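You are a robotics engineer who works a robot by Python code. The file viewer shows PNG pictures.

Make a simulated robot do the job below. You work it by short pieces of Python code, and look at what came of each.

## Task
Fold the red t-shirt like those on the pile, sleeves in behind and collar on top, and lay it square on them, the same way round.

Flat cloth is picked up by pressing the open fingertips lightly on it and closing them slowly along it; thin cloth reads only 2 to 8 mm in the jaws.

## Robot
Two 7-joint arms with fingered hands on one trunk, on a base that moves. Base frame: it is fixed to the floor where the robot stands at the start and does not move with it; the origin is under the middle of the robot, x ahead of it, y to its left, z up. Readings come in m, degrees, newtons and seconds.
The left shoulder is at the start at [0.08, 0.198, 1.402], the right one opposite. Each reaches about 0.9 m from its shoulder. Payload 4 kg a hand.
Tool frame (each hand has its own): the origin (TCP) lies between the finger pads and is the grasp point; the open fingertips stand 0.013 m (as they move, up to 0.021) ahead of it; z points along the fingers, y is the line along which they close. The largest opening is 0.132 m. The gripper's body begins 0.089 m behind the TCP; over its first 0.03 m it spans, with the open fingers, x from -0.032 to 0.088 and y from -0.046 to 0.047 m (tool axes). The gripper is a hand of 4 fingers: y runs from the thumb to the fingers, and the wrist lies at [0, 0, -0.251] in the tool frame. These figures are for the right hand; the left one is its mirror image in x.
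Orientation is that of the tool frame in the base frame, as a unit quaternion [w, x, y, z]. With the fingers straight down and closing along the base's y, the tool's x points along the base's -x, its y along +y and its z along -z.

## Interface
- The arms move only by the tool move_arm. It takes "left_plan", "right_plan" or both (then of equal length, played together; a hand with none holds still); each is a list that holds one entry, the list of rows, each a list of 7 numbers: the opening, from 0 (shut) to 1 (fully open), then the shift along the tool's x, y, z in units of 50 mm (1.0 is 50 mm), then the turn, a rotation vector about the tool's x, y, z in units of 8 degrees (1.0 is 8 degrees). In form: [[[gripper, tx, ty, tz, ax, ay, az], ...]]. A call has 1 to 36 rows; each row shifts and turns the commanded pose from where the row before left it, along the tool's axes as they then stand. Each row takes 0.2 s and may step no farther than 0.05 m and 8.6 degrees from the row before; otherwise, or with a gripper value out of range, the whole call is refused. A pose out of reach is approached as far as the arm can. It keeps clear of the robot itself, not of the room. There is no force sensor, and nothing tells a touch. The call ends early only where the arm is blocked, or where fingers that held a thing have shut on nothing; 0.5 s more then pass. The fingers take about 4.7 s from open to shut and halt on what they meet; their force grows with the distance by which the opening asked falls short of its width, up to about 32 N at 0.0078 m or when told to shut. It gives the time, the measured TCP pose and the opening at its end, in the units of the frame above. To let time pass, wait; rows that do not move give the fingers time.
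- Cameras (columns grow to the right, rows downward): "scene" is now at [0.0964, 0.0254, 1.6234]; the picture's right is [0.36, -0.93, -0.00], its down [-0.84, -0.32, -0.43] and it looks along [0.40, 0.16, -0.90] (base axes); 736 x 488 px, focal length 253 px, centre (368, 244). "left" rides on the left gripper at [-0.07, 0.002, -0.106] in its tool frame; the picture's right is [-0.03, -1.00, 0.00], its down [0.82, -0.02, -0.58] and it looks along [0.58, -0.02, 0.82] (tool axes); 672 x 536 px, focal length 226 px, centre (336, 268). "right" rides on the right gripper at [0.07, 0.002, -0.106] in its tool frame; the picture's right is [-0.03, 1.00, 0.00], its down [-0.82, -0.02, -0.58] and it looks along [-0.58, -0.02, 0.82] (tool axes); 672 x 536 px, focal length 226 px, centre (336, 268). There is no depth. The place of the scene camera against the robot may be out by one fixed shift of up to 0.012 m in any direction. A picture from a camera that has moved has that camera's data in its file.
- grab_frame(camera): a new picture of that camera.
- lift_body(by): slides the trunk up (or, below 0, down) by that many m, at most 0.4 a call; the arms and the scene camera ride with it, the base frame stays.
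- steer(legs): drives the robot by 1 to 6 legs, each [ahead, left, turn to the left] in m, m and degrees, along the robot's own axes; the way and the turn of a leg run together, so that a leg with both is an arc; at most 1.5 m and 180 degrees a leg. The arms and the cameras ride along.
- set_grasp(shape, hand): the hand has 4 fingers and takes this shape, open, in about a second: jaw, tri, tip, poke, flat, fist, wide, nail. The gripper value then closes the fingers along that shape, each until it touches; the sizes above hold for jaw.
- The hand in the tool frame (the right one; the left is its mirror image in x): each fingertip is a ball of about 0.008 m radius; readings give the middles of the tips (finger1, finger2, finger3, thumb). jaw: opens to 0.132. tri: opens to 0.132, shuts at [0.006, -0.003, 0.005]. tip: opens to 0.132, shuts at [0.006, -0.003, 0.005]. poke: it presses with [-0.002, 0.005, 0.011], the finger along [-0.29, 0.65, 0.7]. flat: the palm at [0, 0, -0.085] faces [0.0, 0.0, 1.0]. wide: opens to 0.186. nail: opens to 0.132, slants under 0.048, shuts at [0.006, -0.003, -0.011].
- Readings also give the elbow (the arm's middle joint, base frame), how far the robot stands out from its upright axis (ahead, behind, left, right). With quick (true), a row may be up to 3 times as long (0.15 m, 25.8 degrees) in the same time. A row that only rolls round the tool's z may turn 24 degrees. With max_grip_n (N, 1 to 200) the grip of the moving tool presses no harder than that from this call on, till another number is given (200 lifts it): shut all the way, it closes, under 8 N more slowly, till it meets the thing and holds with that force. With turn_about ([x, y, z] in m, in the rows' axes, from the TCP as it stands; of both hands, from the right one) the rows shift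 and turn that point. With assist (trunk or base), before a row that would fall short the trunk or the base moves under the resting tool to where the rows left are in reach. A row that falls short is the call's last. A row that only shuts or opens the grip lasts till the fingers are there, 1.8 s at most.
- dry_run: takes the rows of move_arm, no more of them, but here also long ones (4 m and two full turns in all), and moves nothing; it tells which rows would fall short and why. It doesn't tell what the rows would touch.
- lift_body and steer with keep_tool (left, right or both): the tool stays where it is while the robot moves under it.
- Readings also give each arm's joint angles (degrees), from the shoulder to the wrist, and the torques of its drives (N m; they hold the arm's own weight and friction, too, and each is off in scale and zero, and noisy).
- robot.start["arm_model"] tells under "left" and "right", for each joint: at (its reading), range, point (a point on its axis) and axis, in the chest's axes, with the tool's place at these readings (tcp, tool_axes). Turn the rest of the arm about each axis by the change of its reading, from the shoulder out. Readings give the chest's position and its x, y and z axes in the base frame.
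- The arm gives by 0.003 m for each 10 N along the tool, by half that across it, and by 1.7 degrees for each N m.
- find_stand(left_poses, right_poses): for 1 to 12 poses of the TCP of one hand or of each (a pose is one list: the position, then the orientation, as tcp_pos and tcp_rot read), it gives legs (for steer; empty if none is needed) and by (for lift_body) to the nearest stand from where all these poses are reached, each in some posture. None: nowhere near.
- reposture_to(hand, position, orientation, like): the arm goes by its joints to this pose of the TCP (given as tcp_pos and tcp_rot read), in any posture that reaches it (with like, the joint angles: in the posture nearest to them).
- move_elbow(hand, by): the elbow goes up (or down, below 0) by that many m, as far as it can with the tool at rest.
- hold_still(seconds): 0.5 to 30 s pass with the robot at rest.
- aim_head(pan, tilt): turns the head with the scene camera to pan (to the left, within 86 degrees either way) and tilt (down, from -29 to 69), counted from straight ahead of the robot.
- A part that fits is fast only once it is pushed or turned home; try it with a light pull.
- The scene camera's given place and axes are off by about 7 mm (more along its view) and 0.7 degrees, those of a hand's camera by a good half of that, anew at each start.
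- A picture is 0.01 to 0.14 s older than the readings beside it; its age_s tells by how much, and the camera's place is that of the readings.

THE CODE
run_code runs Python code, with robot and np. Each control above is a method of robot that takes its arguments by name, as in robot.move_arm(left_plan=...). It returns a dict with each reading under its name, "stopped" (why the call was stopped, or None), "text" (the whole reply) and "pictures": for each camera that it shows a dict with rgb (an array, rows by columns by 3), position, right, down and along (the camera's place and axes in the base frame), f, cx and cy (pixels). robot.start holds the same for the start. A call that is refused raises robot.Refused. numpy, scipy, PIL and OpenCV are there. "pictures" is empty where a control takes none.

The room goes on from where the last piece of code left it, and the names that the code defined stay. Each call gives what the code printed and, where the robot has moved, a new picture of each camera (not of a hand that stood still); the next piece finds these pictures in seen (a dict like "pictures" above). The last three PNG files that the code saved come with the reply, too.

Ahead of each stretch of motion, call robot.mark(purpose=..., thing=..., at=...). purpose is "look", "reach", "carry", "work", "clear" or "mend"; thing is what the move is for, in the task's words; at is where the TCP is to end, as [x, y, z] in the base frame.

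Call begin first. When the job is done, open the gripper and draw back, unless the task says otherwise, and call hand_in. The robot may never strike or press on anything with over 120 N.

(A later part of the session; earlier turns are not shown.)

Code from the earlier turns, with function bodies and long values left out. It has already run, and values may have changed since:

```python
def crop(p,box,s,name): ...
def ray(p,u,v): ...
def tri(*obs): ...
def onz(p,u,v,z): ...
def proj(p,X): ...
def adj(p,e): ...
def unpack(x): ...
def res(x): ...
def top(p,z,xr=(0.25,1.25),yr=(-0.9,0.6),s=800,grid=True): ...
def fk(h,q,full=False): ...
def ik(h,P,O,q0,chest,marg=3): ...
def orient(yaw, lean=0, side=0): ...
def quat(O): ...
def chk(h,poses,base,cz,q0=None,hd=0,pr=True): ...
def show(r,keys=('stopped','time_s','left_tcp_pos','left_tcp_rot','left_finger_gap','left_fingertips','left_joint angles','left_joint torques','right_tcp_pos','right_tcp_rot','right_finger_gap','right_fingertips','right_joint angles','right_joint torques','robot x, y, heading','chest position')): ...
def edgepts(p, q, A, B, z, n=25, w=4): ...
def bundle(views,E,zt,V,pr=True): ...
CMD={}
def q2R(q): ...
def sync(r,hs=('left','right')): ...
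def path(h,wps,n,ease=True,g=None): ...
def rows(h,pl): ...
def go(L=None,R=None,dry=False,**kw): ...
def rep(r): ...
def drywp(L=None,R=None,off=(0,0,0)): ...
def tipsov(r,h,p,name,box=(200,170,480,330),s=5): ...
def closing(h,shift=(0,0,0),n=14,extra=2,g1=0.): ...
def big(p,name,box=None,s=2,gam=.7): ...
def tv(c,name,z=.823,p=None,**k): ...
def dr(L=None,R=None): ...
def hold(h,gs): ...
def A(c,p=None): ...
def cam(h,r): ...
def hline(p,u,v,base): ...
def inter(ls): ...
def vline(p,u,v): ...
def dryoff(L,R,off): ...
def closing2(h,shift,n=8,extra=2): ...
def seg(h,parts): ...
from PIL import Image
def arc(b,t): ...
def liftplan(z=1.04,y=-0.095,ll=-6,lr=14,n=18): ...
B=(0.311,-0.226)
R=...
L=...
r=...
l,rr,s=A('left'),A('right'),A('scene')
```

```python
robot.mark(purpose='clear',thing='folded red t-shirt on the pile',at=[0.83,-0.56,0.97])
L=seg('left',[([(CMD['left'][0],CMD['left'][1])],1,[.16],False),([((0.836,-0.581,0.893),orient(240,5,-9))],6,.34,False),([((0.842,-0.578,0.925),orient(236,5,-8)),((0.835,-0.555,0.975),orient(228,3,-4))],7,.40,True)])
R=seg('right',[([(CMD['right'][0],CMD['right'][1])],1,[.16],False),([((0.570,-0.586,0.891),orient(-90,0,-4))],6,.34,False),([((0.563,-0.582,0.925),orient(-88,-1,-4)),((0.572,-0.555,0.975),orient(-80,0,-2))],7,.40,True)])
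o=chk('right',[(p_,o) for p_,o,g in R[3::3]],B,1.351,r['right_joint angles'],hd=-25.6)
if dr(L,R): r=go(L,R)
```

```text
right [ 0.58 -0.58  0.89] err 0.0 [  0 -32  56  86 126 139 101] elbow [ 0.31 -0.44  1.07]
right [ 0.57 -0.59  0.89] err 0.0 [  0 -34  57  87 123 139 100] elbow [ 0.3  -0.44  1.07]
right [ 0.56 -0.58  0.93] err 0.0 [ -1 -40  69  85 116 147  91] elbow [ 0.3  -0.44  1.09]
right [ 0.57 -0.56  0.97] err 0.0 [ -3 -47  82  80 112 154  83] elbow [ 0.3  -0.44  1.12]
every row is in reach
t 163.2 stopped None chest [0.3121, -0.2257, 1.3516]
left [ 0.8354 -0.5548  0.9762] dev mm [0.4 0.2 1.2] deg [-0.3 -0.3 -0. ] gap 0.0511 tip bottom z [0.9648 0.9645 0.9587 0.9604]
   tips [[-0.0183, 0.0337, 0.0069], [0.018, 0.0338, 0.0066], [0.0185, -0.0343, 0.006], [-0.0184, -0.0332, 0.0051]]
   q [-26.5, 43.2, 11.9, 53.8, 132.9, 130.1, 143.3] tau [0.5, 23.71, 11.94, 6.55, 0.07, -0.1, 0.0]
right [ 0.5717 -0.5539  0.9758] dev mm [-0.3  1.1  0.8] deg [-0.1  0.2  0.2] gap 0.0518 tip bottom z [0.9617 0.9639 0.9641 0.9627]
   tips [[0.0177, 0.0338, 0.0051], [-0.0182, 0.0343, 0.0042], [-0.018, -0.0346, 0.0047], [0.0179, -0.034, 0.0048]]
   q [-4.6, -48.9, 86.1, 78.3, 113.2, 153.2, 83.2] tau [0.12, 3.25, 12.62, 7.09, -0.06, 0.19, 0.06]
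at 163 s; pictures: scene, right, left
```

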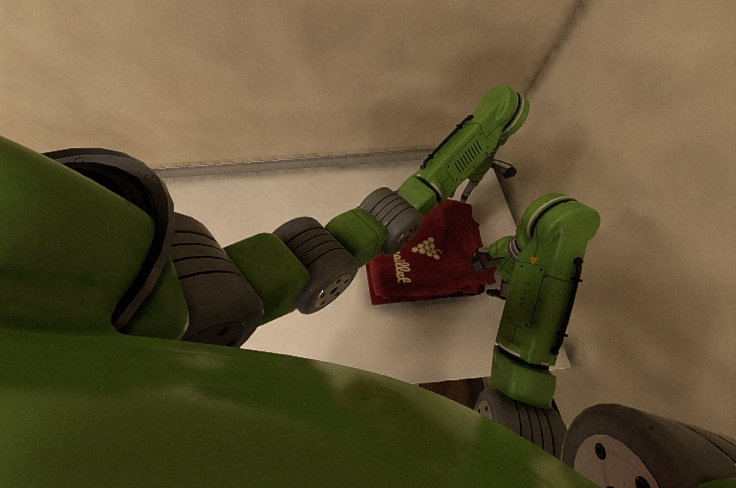

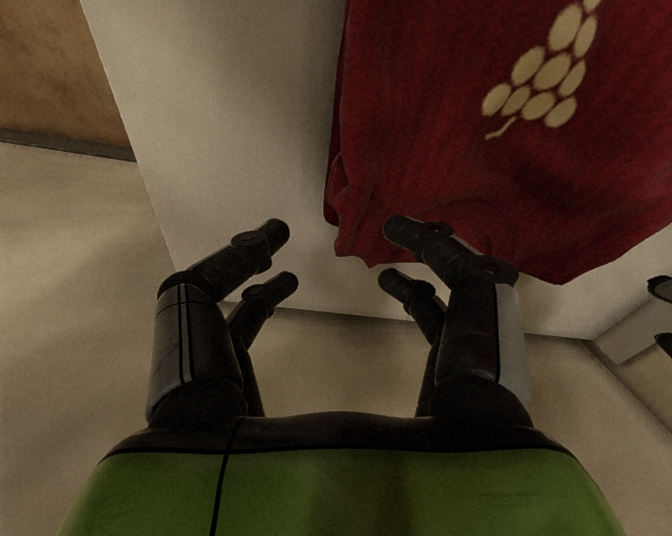

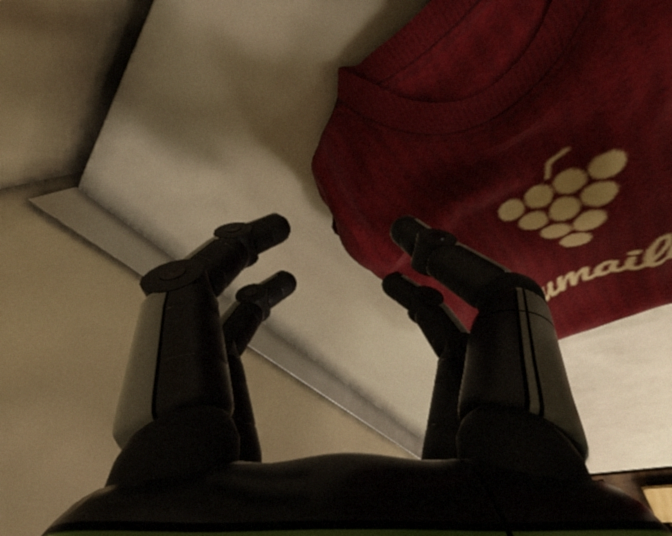

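```python
P26=dict(seen)
big(seen['left'],'/tmp/a.png',box=(290,0,672,350),s=3,gam=.45)
big(seen['right'],'/tmp/b.png',box=(290,0,672,310),s=4,gam=.45)
tv('scene','/tmp/c.png',z=.875,xr=(0.5,0.9),yr=(-0.7,-0.2),s=2000)
l,rr,s=A('left'),A('right'),A('scene')
print('far neck',tri((l,339,67),(rr,559,286)))
print('grapes',tri((l,607,164),(rr,495,99)),tri((l,512,210),(rr,560,112)),tri((l,575,239),(rr,592,0)))
```

```text
far neck (array([ 0.7873, -0.6055,  0.9253]), [0.0186, 0.0186])
grapes (array([ 0.6692, -0.4603,  0.8883]), [0.0002, 0.0002]) (array([ 0.7277, -0.4596,  0.8785]), [0.0004, 0.0004]) (array([ 0.6993, -0.4087,  0.8881]), [0.0012, 0.0012])
at 163 s; pictures: a.png, b.png, c.png
```

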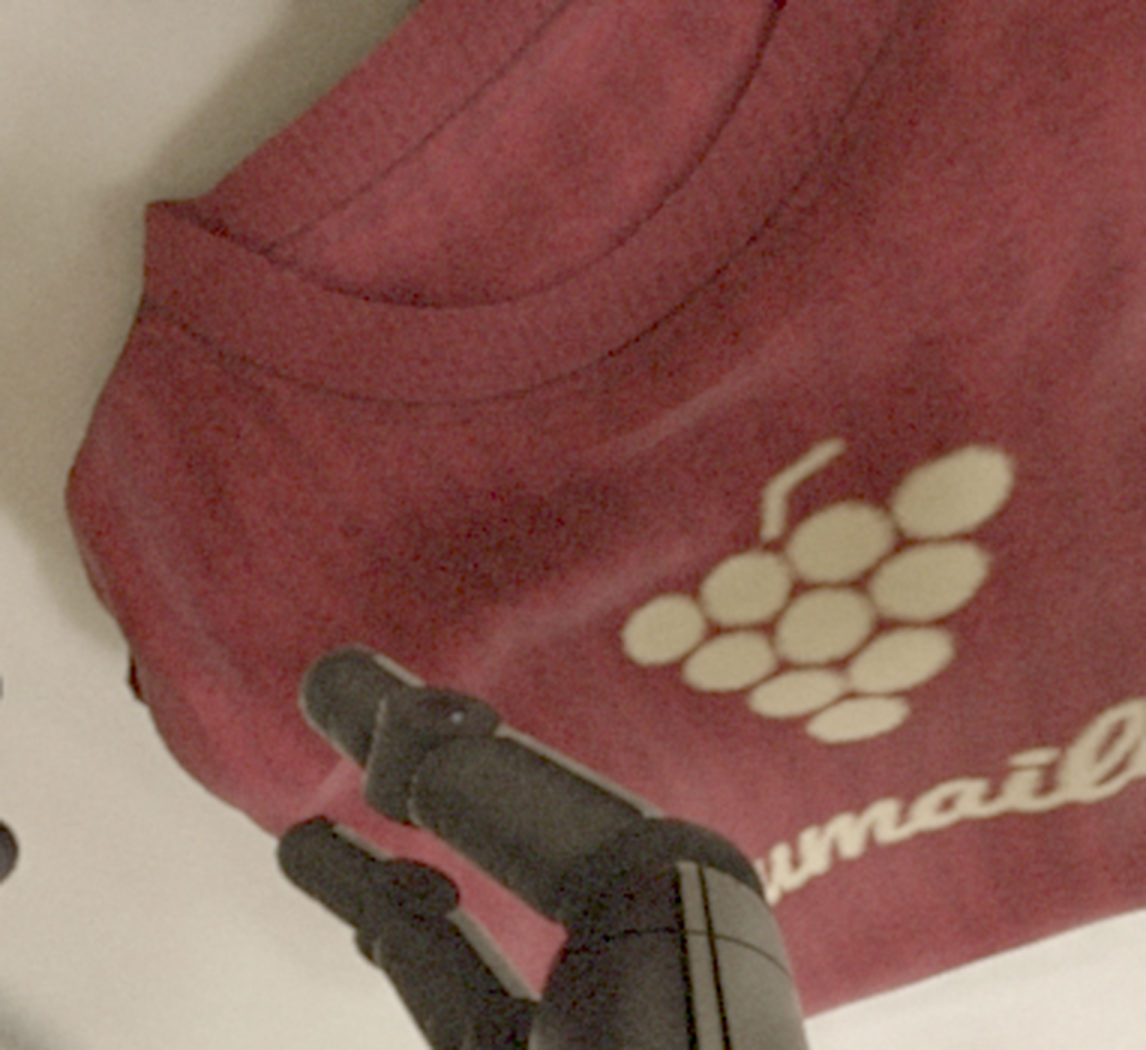

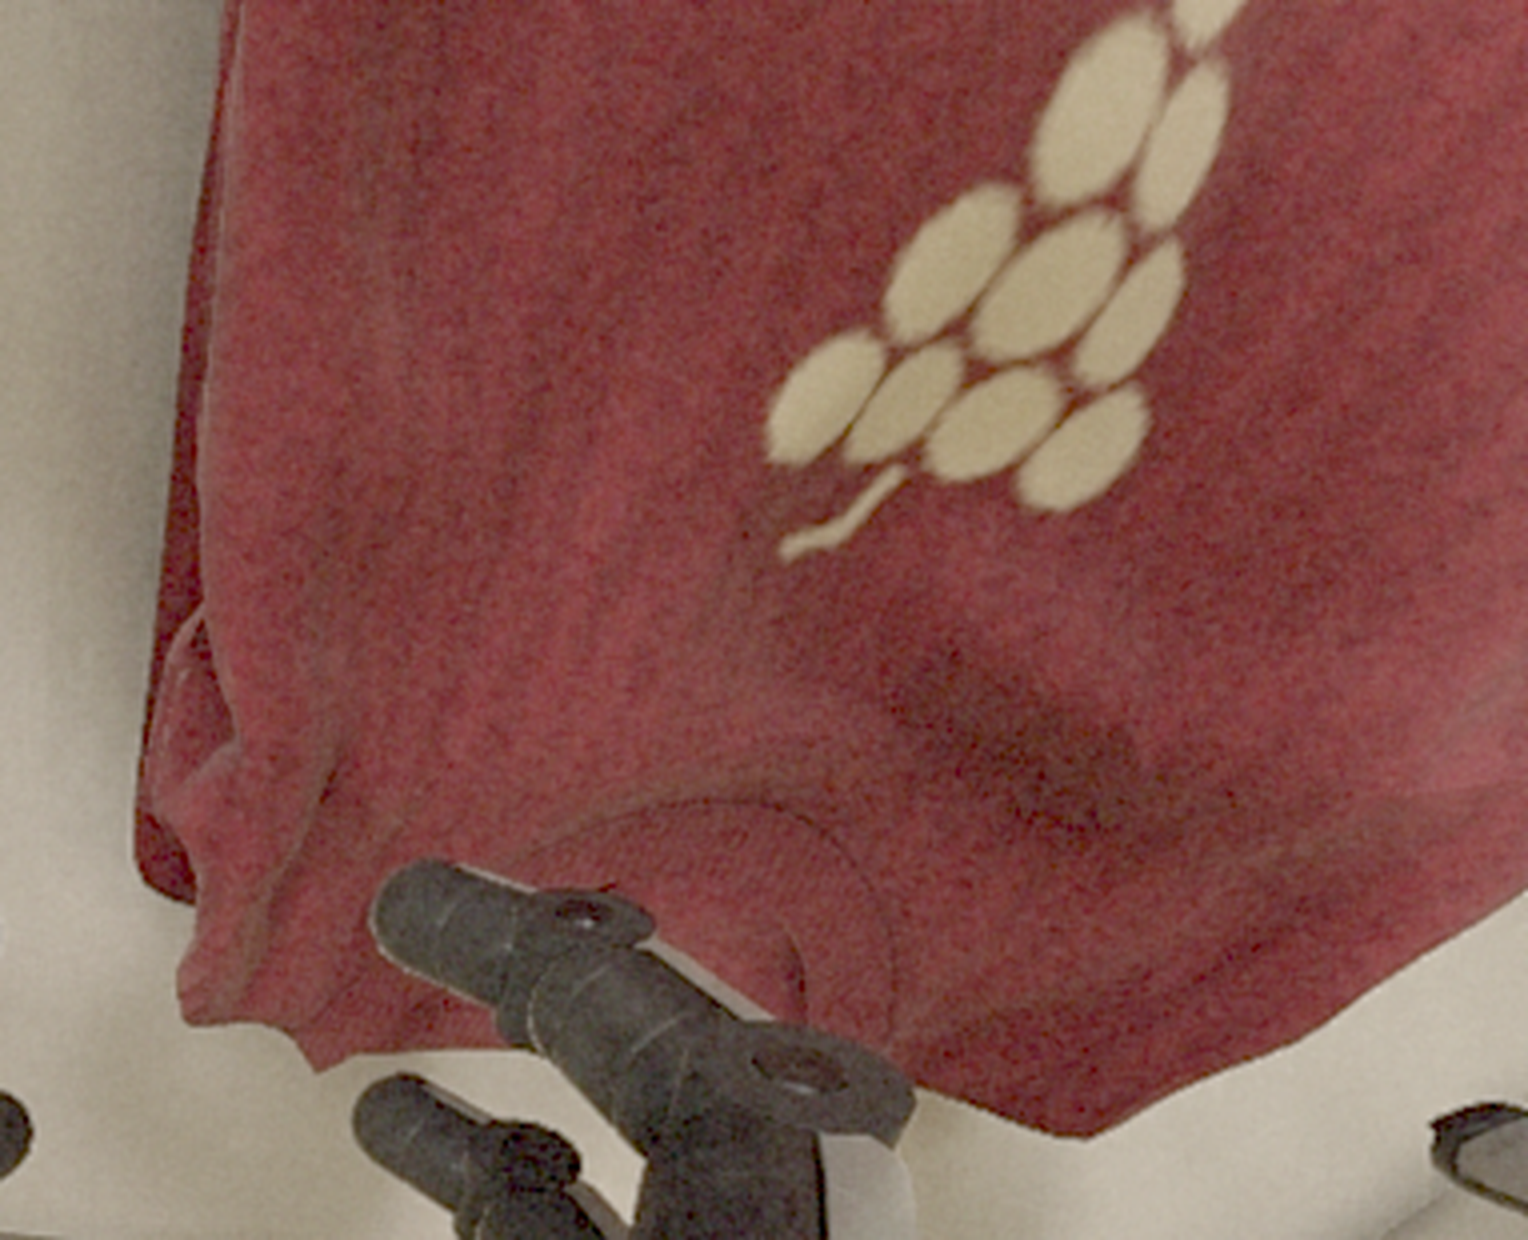

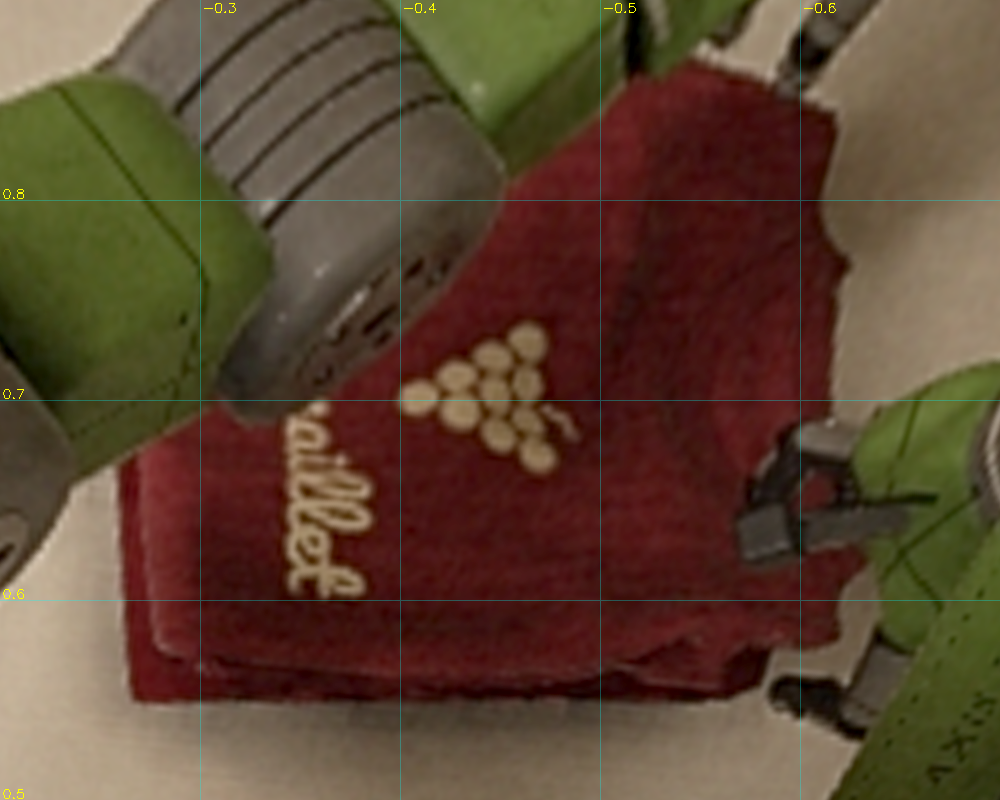

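```python
def avg(c,n=6):
    ps=[robot.grab_frame(camera=c)['pictures'][c] for i in range(n)]
    p=dict(ps[0]);p['rgb']=np.mean([q['rgb'] for q in ps],0).astype(np.uint8);return p
P27={c:avg(c) for c in('scene','left','right')}
l,rr,s=[A(c,P27) for c in('left','right','scene')]
print([np.round(c['position'],3) for c in(l,rr,s)])
big(P27['scene'],'/tmp/c.png',box=(350,180,510,315),s=8,gam=.5)
for nm,(u,v) in dict(corner=(312,165),e1=(322,197),e2=(340,240),e3=(356,262),e4=(380,277),neck=(339,67)).items():
    print(nm,[(z,onz(l,u,v,z)[:2].tolist(),np.round(proj(s,onz(l,u,v,z))).tolist(),np.round(proj(rr,onz(l,u,v,z))).tolist()) for z in(.86,.88,.90)])
big(P27['left'],'/tmp/a.png',box=(290,0,672,350),s=3,gam=.45)
big(P27['right'],'/tmp/b.png',box=(290,0,672,310),s=4,gam=.45)
```

```text
[array([ 0.785, -0.6  ,  1.081]), array([ 0.56 , -0.475,  1.087]), array([ 0.407, -0.244,  1.566])]
corner [(0.86, [0.8417, -0.5981], [463.0, 208.0], [549.0, 262.0]), (0.88, [0.8366, -0.5982], [465.0, 205.0], [558.0, 272.0]), (0.9, [0.8315, -0.5984], [468.0, 203.0], [567.0, 283.0])]
e1 [(0.86, [0.8545, -0.5708], [454.0, 205.0], [576.0, 245.0]), (0.88, [0.8482, -0.5734], [457.0, 203.0], [584.0, 256.0]), (0.9, [0.842, -0.576], [460.0, 201.0], [593.0, 268.0])]
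e2 [(0.86, [0.8712, -0.5237], [439.0, 202.0], [625.0, 209.0]), (0.88, [0.8634, -0.5305], [443.0, 200.0], [633.0, 222.0]), (0.9, [0.8556, -0.5374], [447.0, 198.0], [640.0, 237.0])]
e3 [(0.86, [0.875, -0.4905], [429.0, 202.0], [661.0, 177.0]), (0.88, [0.8669, -0.5003], [434.0, 200.0], [667.0, 193.0]), (0.9, [0.8588, -0.5102], [439.0, 198.0], [674.0, 211.0])]
e4 [(0.86, [0.8655, -0.4561], [419.0, 205.0], [692.0, 134.0]), (0.88, [0.8583, -0.4691], [425.0, 203.0], [697.0, 154.0]), (0.9, [0.851, -0.482], [430.0, 201.0], [703.0, 176.0])]
neck [(0.86, [0.7791, -0.6331], [479.0, 223.0], [486.0, 278.0]), (0.88, [0.7796, -0.63], [480.0, 220.0], [496.0, 287.0]), (0.9, [0.7802, -0.627], [482.0, 216.0], [508.0, 296.0])]
at 163 s; pictures: c.png, a.png, b.png
```

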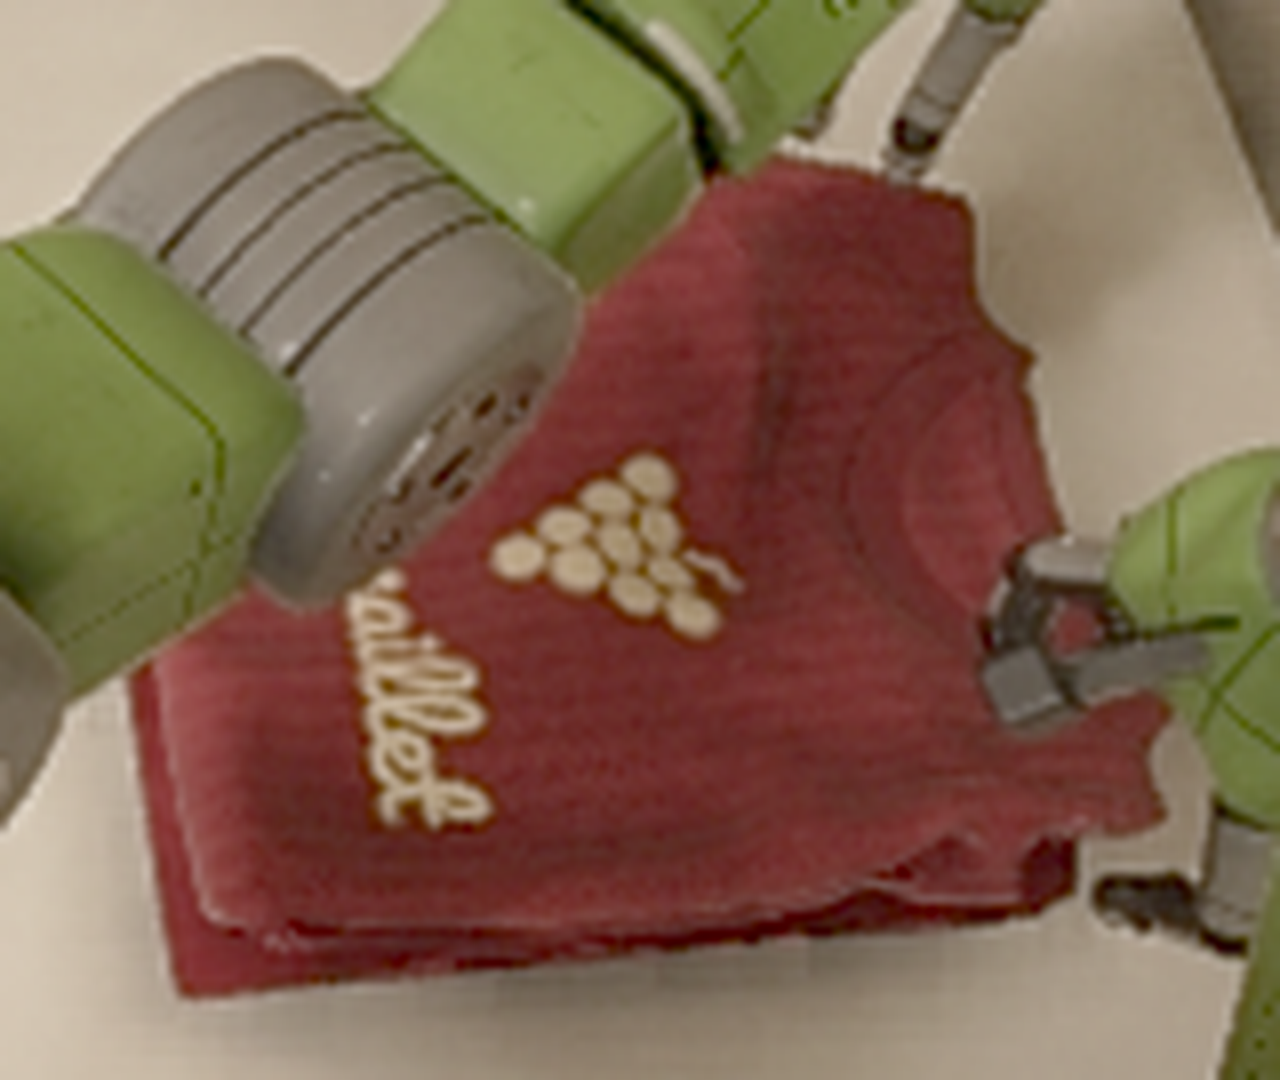

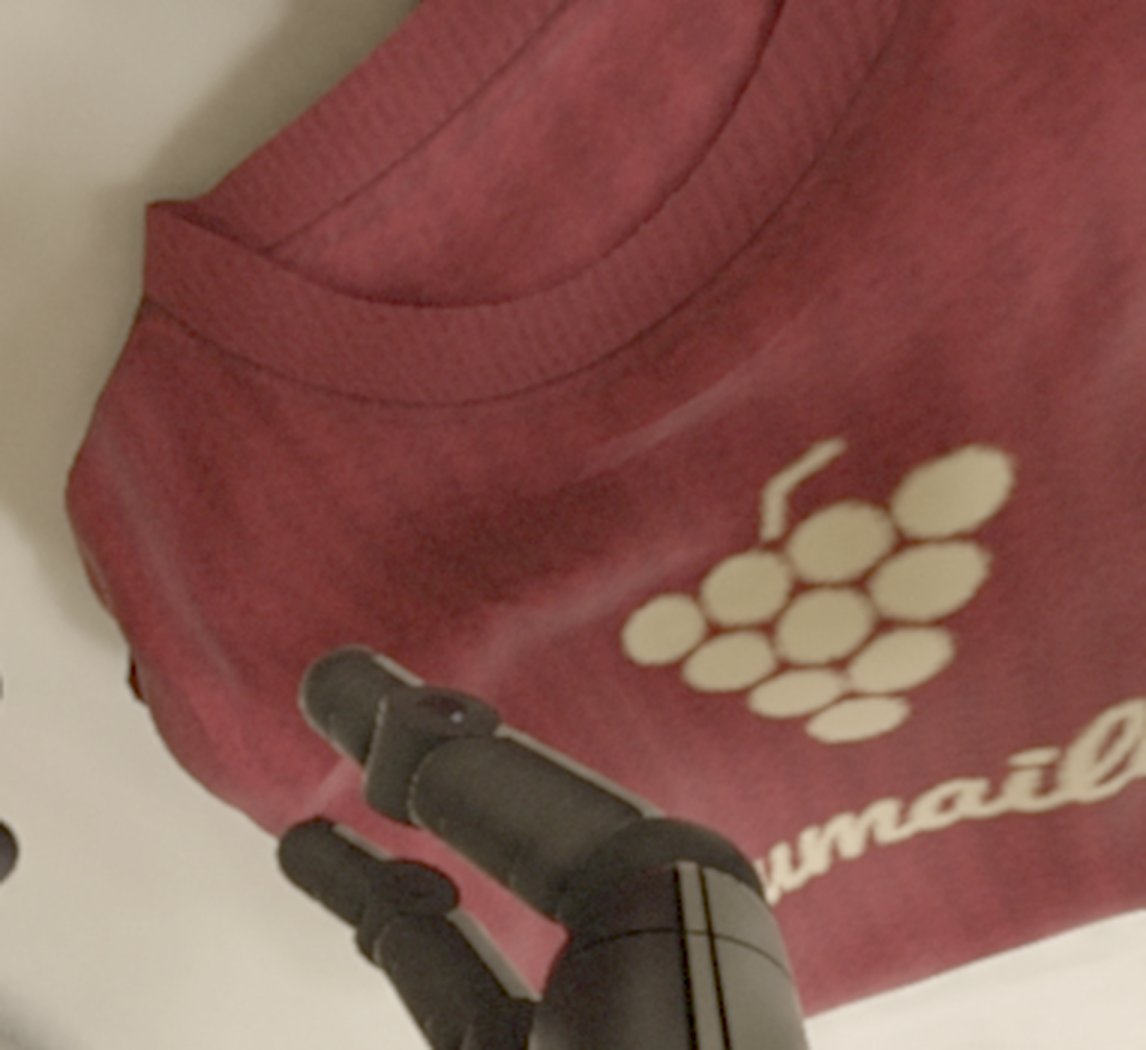

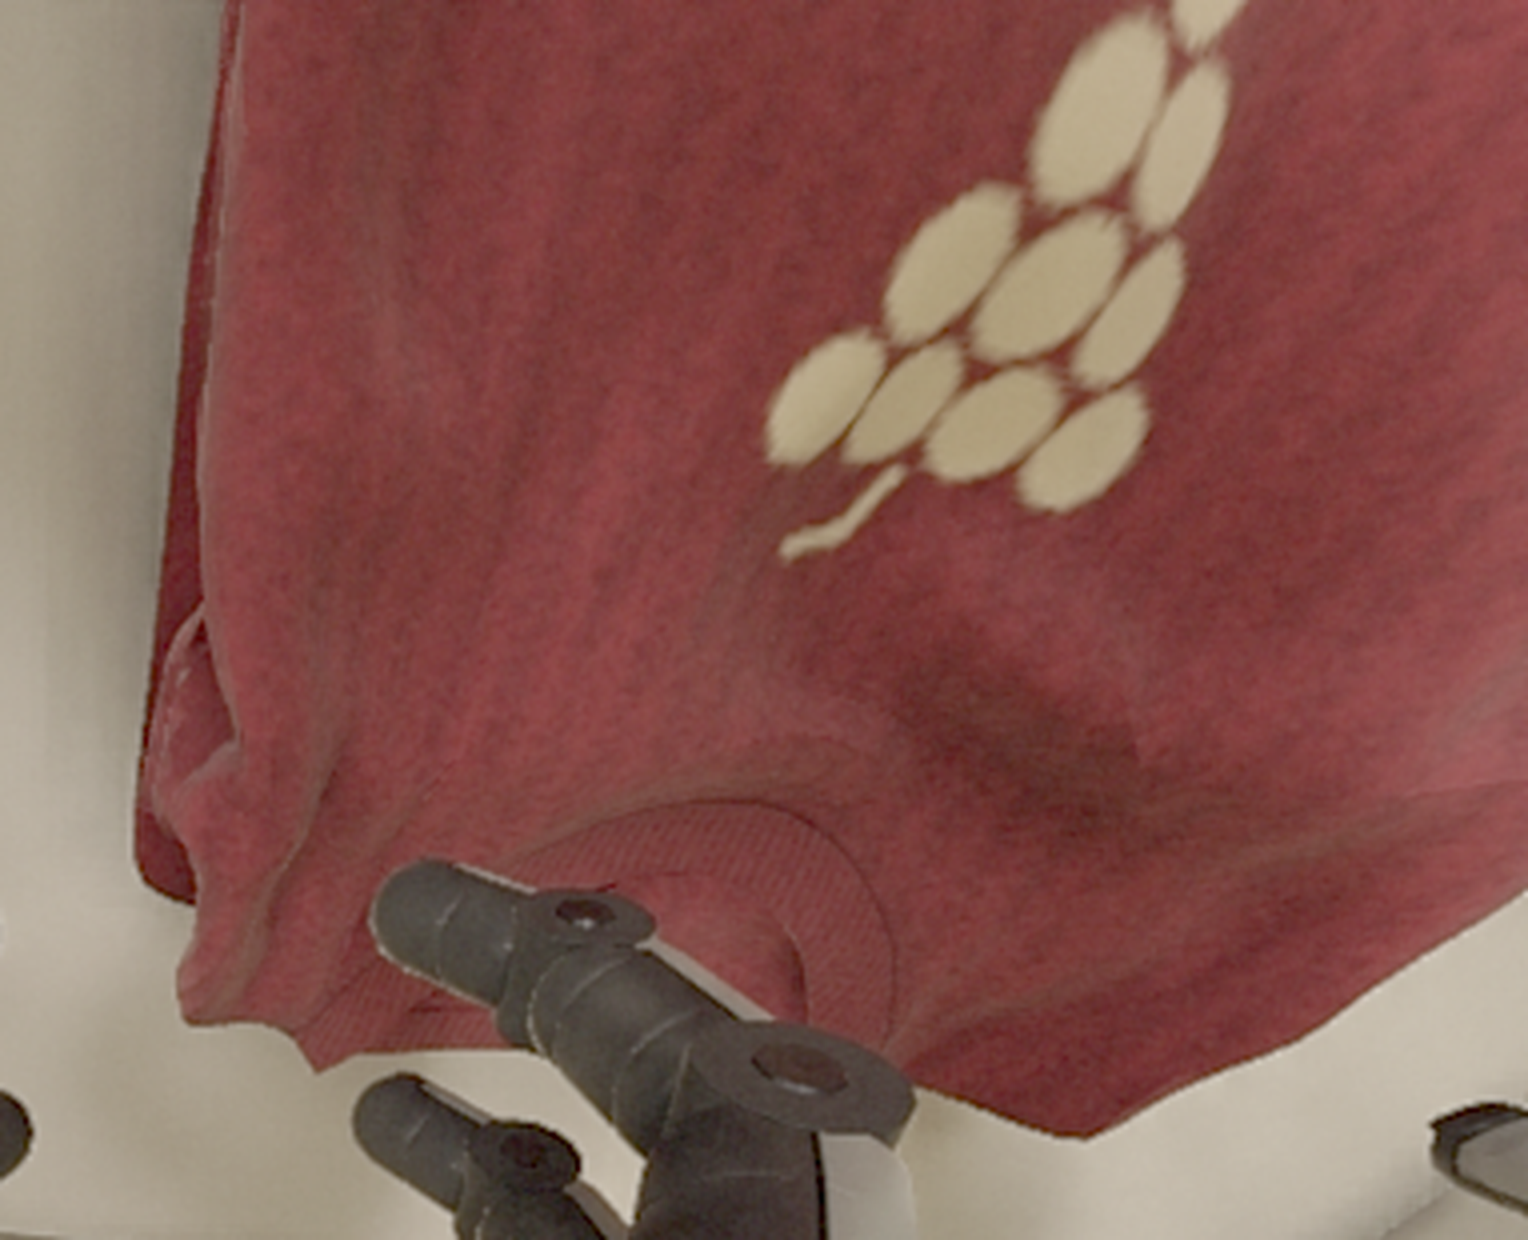

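```python
import cv2
P27={c:avg(c,14) for c in('left','right')}|{'scene':P27['scene']}
l,rr,s=[A(c,P27) for c in('left','right','scene')]
xs=np.arange(0.88,0.53,-0.001);ys=np.arange(-0.24,-0.66,-0.001)
X,Y=np.meshgrid(xs,ys,indexing='ij')
def warp(p,z):
    uv=proj(p,np.stack([X,Y,np.full_like(X,z)],-1)).astype(np.float32)
    im=cv2.remap(p['rgb'].astype(np.float32),uv[...,0],uv[...,1],cv2.INTER_LINEAR,borderValue=0)
    ok=(im[...,0]>1.6*im[...,1])&(im[...,0]>15)|((im[...,0]>90)&(X>.6)&(X<.8)&(Y<-.32)&(Y>-.5))
    g=np.log(im[...,0]+3)
    return cv2.GaussianBlur(g,(0,0),1.0)-cv2.GaussianBlur(g,(0,0),4),ok.astype(np.float32)
zs=np.arange(0.856,0.925,0.002);S=[]
for z in zs:
    a,ma=warp(l,z);b_,mb=warp(rr,z);m=cv2.erode(ma*mb,np.ones((7,7)))
    a=np.clip(a,-.03,.03);b_=np.clip(b_,-.03,.03)
    G=lambda x:cv2.GaussianBlur(x,(0,0),9)
    S.append(G(a*b_*m)/np.sqrt(G(a*a*m)*G(b_*b_*m)+1e-12)*(G(m)>.3))
S=np.array(S);H=zs[S.argmax(0)];Cf=S.max(0)
print('     ',' '.join('%5.2f'%y for y in ys[::20]))
for i in range(0,len(xs),20):
    print('%.2f '%xs[i],' '.join(('%5d'%round((H[i,j]-.858)*1000) if Cf[i,j]>.35 else '    .') for j in range(0,len(ys),20)))
col=cv2.applyColorMap((np.clip((H-.856)/.068,0,1)*255).astype(np.uint8),cv2.COLORMAP_JET)[...,::-1]*(Cf>.3)[...,None]
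Image.fromarray(col.astype(np.uint8)).resize((840,700)).save('/tmp/a.png')
tv('left','/tmp/b.png',z=.885,p=P27,xr=(0.5,0.9),yr=(-0.7,-0.2),s=2000)
tv('right','/tmp/c.png',z=.875,p=P27,xr=(0.5,0.9),yr=(-0.7,-0.2),s=2000)
```

```text
-0.24 -0.26 -0.28 -0.30 -0.32 -0.34 -0.36 -0.38 -0.40 -0.42 -0.44 -0.46 -0.48 -0.50 -0.52 -0.54 -0.56 -0.58 -0.60 -0.62 -0.64 -0.66
0.88      .     .     .     .     .     .     .     .     .     .     .     .     .     .     .     .     .     .     .     .     .     .
0.86      .     .     .     .     .     .     .     .     .     .     .     .     .     .    26    22     .     .     .     .     .     .
0.84      .     .     .     .     .     .     .     .     .     .     .     8     .     .    54     .     .    36     .     .     .     .
0.82      .     .     .     .     .     .     .     .     .     .     .     .     .    34    62     .     .     .    16     .     .     .
0.80      .     .     .     .     .     .     .     .     .     .     .     .     .    10     .    30    10    58     .     .     .     .
0.78      .     .     .     .     .     .     .     .     .     .     .     .     .    40     .    20    20     .     .     .     .     .
0.76      .     .     .     .     .     .     .     .     .    18     2    14     .    38    16    16    16    14     6     .     .     .
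0.74      .     .     .     .     .     .     .     .     .     .    22    22    24    30    14    14    14     8     .     .     .     .
0.72      .     .     .     .     .     .     .     .     .    22     .     .    20    16    16    14    12     8     .     .     .     .
0.70      .     .     .     .     .     .     .     .     .     .     .     .    16    64    24    16    12     .     .     .     .     .
0.68      .     .     .     .     .     .     .     .     .     .     .     .    30    66     .    18    22     .     .     .     .     .
0.66      .     .     .     .     .     .     .     .     .    44    36    32    32     6    32    62    20     .     .     .     .     .
0.64      .     .     .     .     .     .     .     .     .    24    34    34    32     8    42     4     .     .     .     .     .     .
0.62      .     .     .     .     .     .     .     .     .     .     .     .     8     8     8     .     .     .     .     .     .     .
0.60      .     .     .     .     .     .     .     .     .     .     .     .     .     .     .     .     .     .     .     .     .     .
0.58      .     .     .     .     .     .     .     .     .     .     .     .     .     .     .     .     .     .     .     .     .     .
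0.56      .     .     .     .     .     .     .     .     .     .     .     .     .     .     .     .     .     .     .     .     .     .
0.54      .     .     .     .     .     .     .     .     .     .     .     .     .     .     .     .     .     .     .     .     .     .
at 163 s; pictures: a.png, b.png, c.png
```

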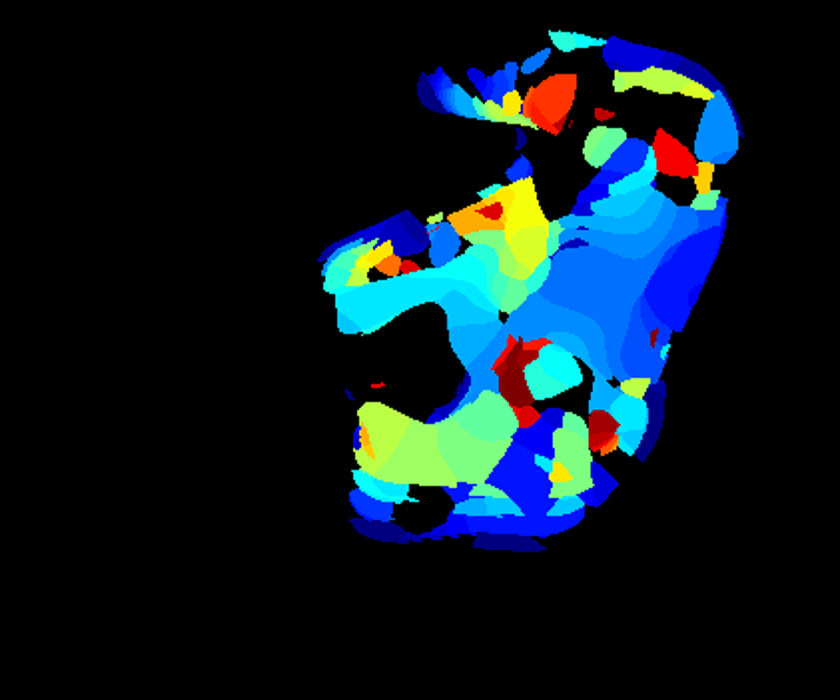

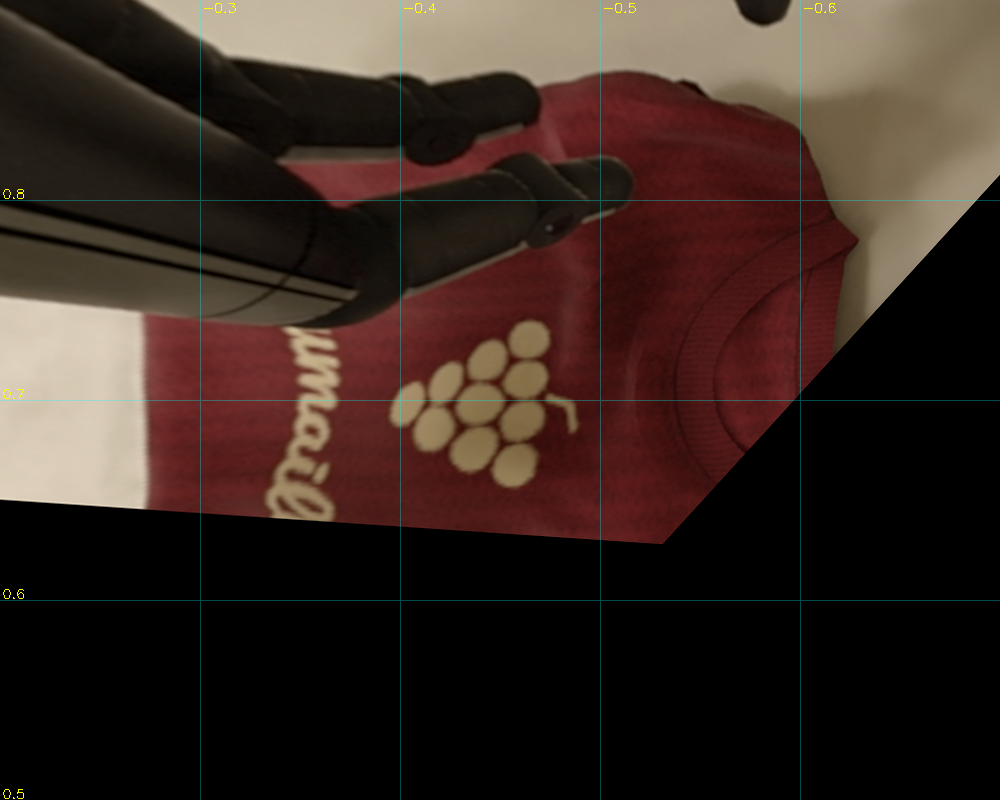

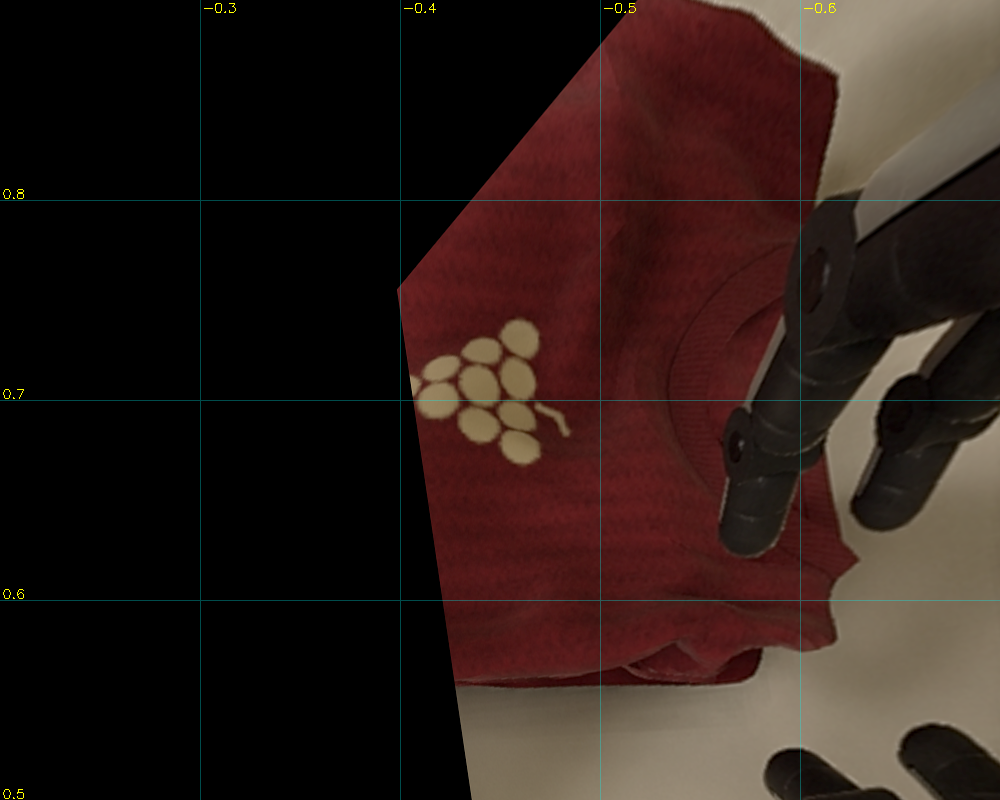

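```python
robot.mark(purpose='reach',thing='far shoulder edge of the folded red t-shirt',at=[0.905,-0.495,0.935])
L=path('left',[((0.86,-0.53,0.975),orient(155,2,-3)),((0.885,-0.51,0.965),orient(82,1,-2)),((0.905,-0.495,0.935),orient(10,0,0))],27,ease=False,g=list(np.minimum(0.85,0.4+0.04*np.arange(1,28))))
o=chk('left',[(p_,o) for p_,o,g in L[2::6]],B,1.351,r['left_joint angles'],hd=-25.6)
if dr(L): r=go(L)
```

```text
left [ 0.84 -0.55  0.98] err 0.0 [-25  43  14  51 134 130 118] elbow [ 0.64 -0.3   1.17]
left [ 0.86 -0.53  0.97] err 0.0 [-23  42  19  45 135 128  68] elbow [ 0.65 -0.29  1.18]
left [ 0.88 -0.52  0.97] err 0.0 [-21  42  23  38 137 125  19] elbow [ 0.66 -0.28  1.19]
left [ 0.89 -0.5   0.96] err 0.0 [-19  44  25  29 140 119 -28] elbow [ 0.67 -0.28  1.2 ]
left [ 0.9  -0.5   0.94] err 0.0 [-18  48  22  21 144 111 -73] elbow [ 0.68 -0.29  1.22]
every row is in reach
t 169.7 stopped None chest [0.3125, -0.2256, 1.3516]
left [ 0.9051 -0.4935  0.9363] dev mm [0.1 1.5 1.3] deg [ 0.1 -0.2 -0. ] gap 0.112 tip bottom z [0.9223 0.9227 0.9219 0.9233]
   tips [[-0.0183, 0.064, 0.0062], [0.0185, 0.0645, 0.0056], [0.0176, -0.0635, 0.0062], [-0.0182, -0.0649, 0.005]]
   q [-17.7, 46.6, 22.9, 23.2, 142.6, 113.1, -73.6] tau [0.33, 25.33, 12.82, 7.14, -0.1, 0.03, -0.02]
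right [ 0.5717 -0.5539  0.9756] dev mm [-0.3  1.1  0.6] deg [-0.1  0.2  0.1] gap 0.0518 tip bottom z [0.9615 0.9637 0.9639 0.9625]
   tips [[0.0177, 0.0338, 0.0051], [-0.0182, 0.0343, 0.0042], [-0.018, -0.0346, 0.0047], [0.0179, -0.034, 0.0048]]
   q [-4.5, -49.0, 86.1, 78.4, 113.2, 153.2, 83.2] tau [-0.45, 2.84, 12.87, 7.25, -0.15, 0.22, 0.07]
at 170 s; pictures: scene, left
```

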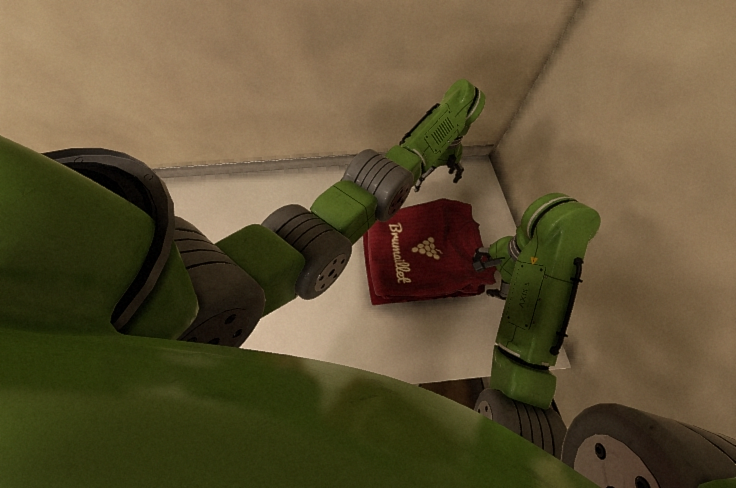

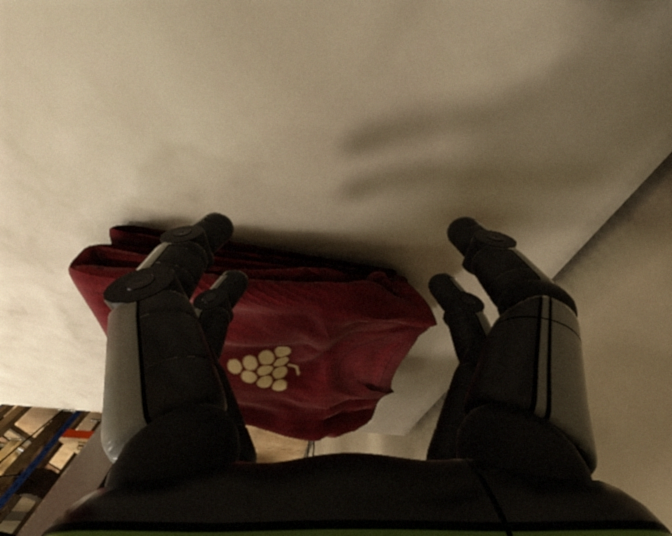

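```python
P28={c:avg(c,10) for c in('left','scene')}
im=P28['left']['rgb'][::-1,::-1]
big({'rgb':np.ascontiguousarray(im)},'/tmp/a.png',box=(220,85,620,330),s=4,gam=.42)
big({'rgb':np.ascontiguousarray(im)},'/tmp/b.png',box=(225,190,450,300),s=7,gam=.4)
tv('scene','/tmp/c.png',z=.88,p=P28,xr=(0.5,0.9),yr=(-0.7,-0.2),s=2000)
```

```text
at 170 s; pictures: a.png, b.png, c.png
```

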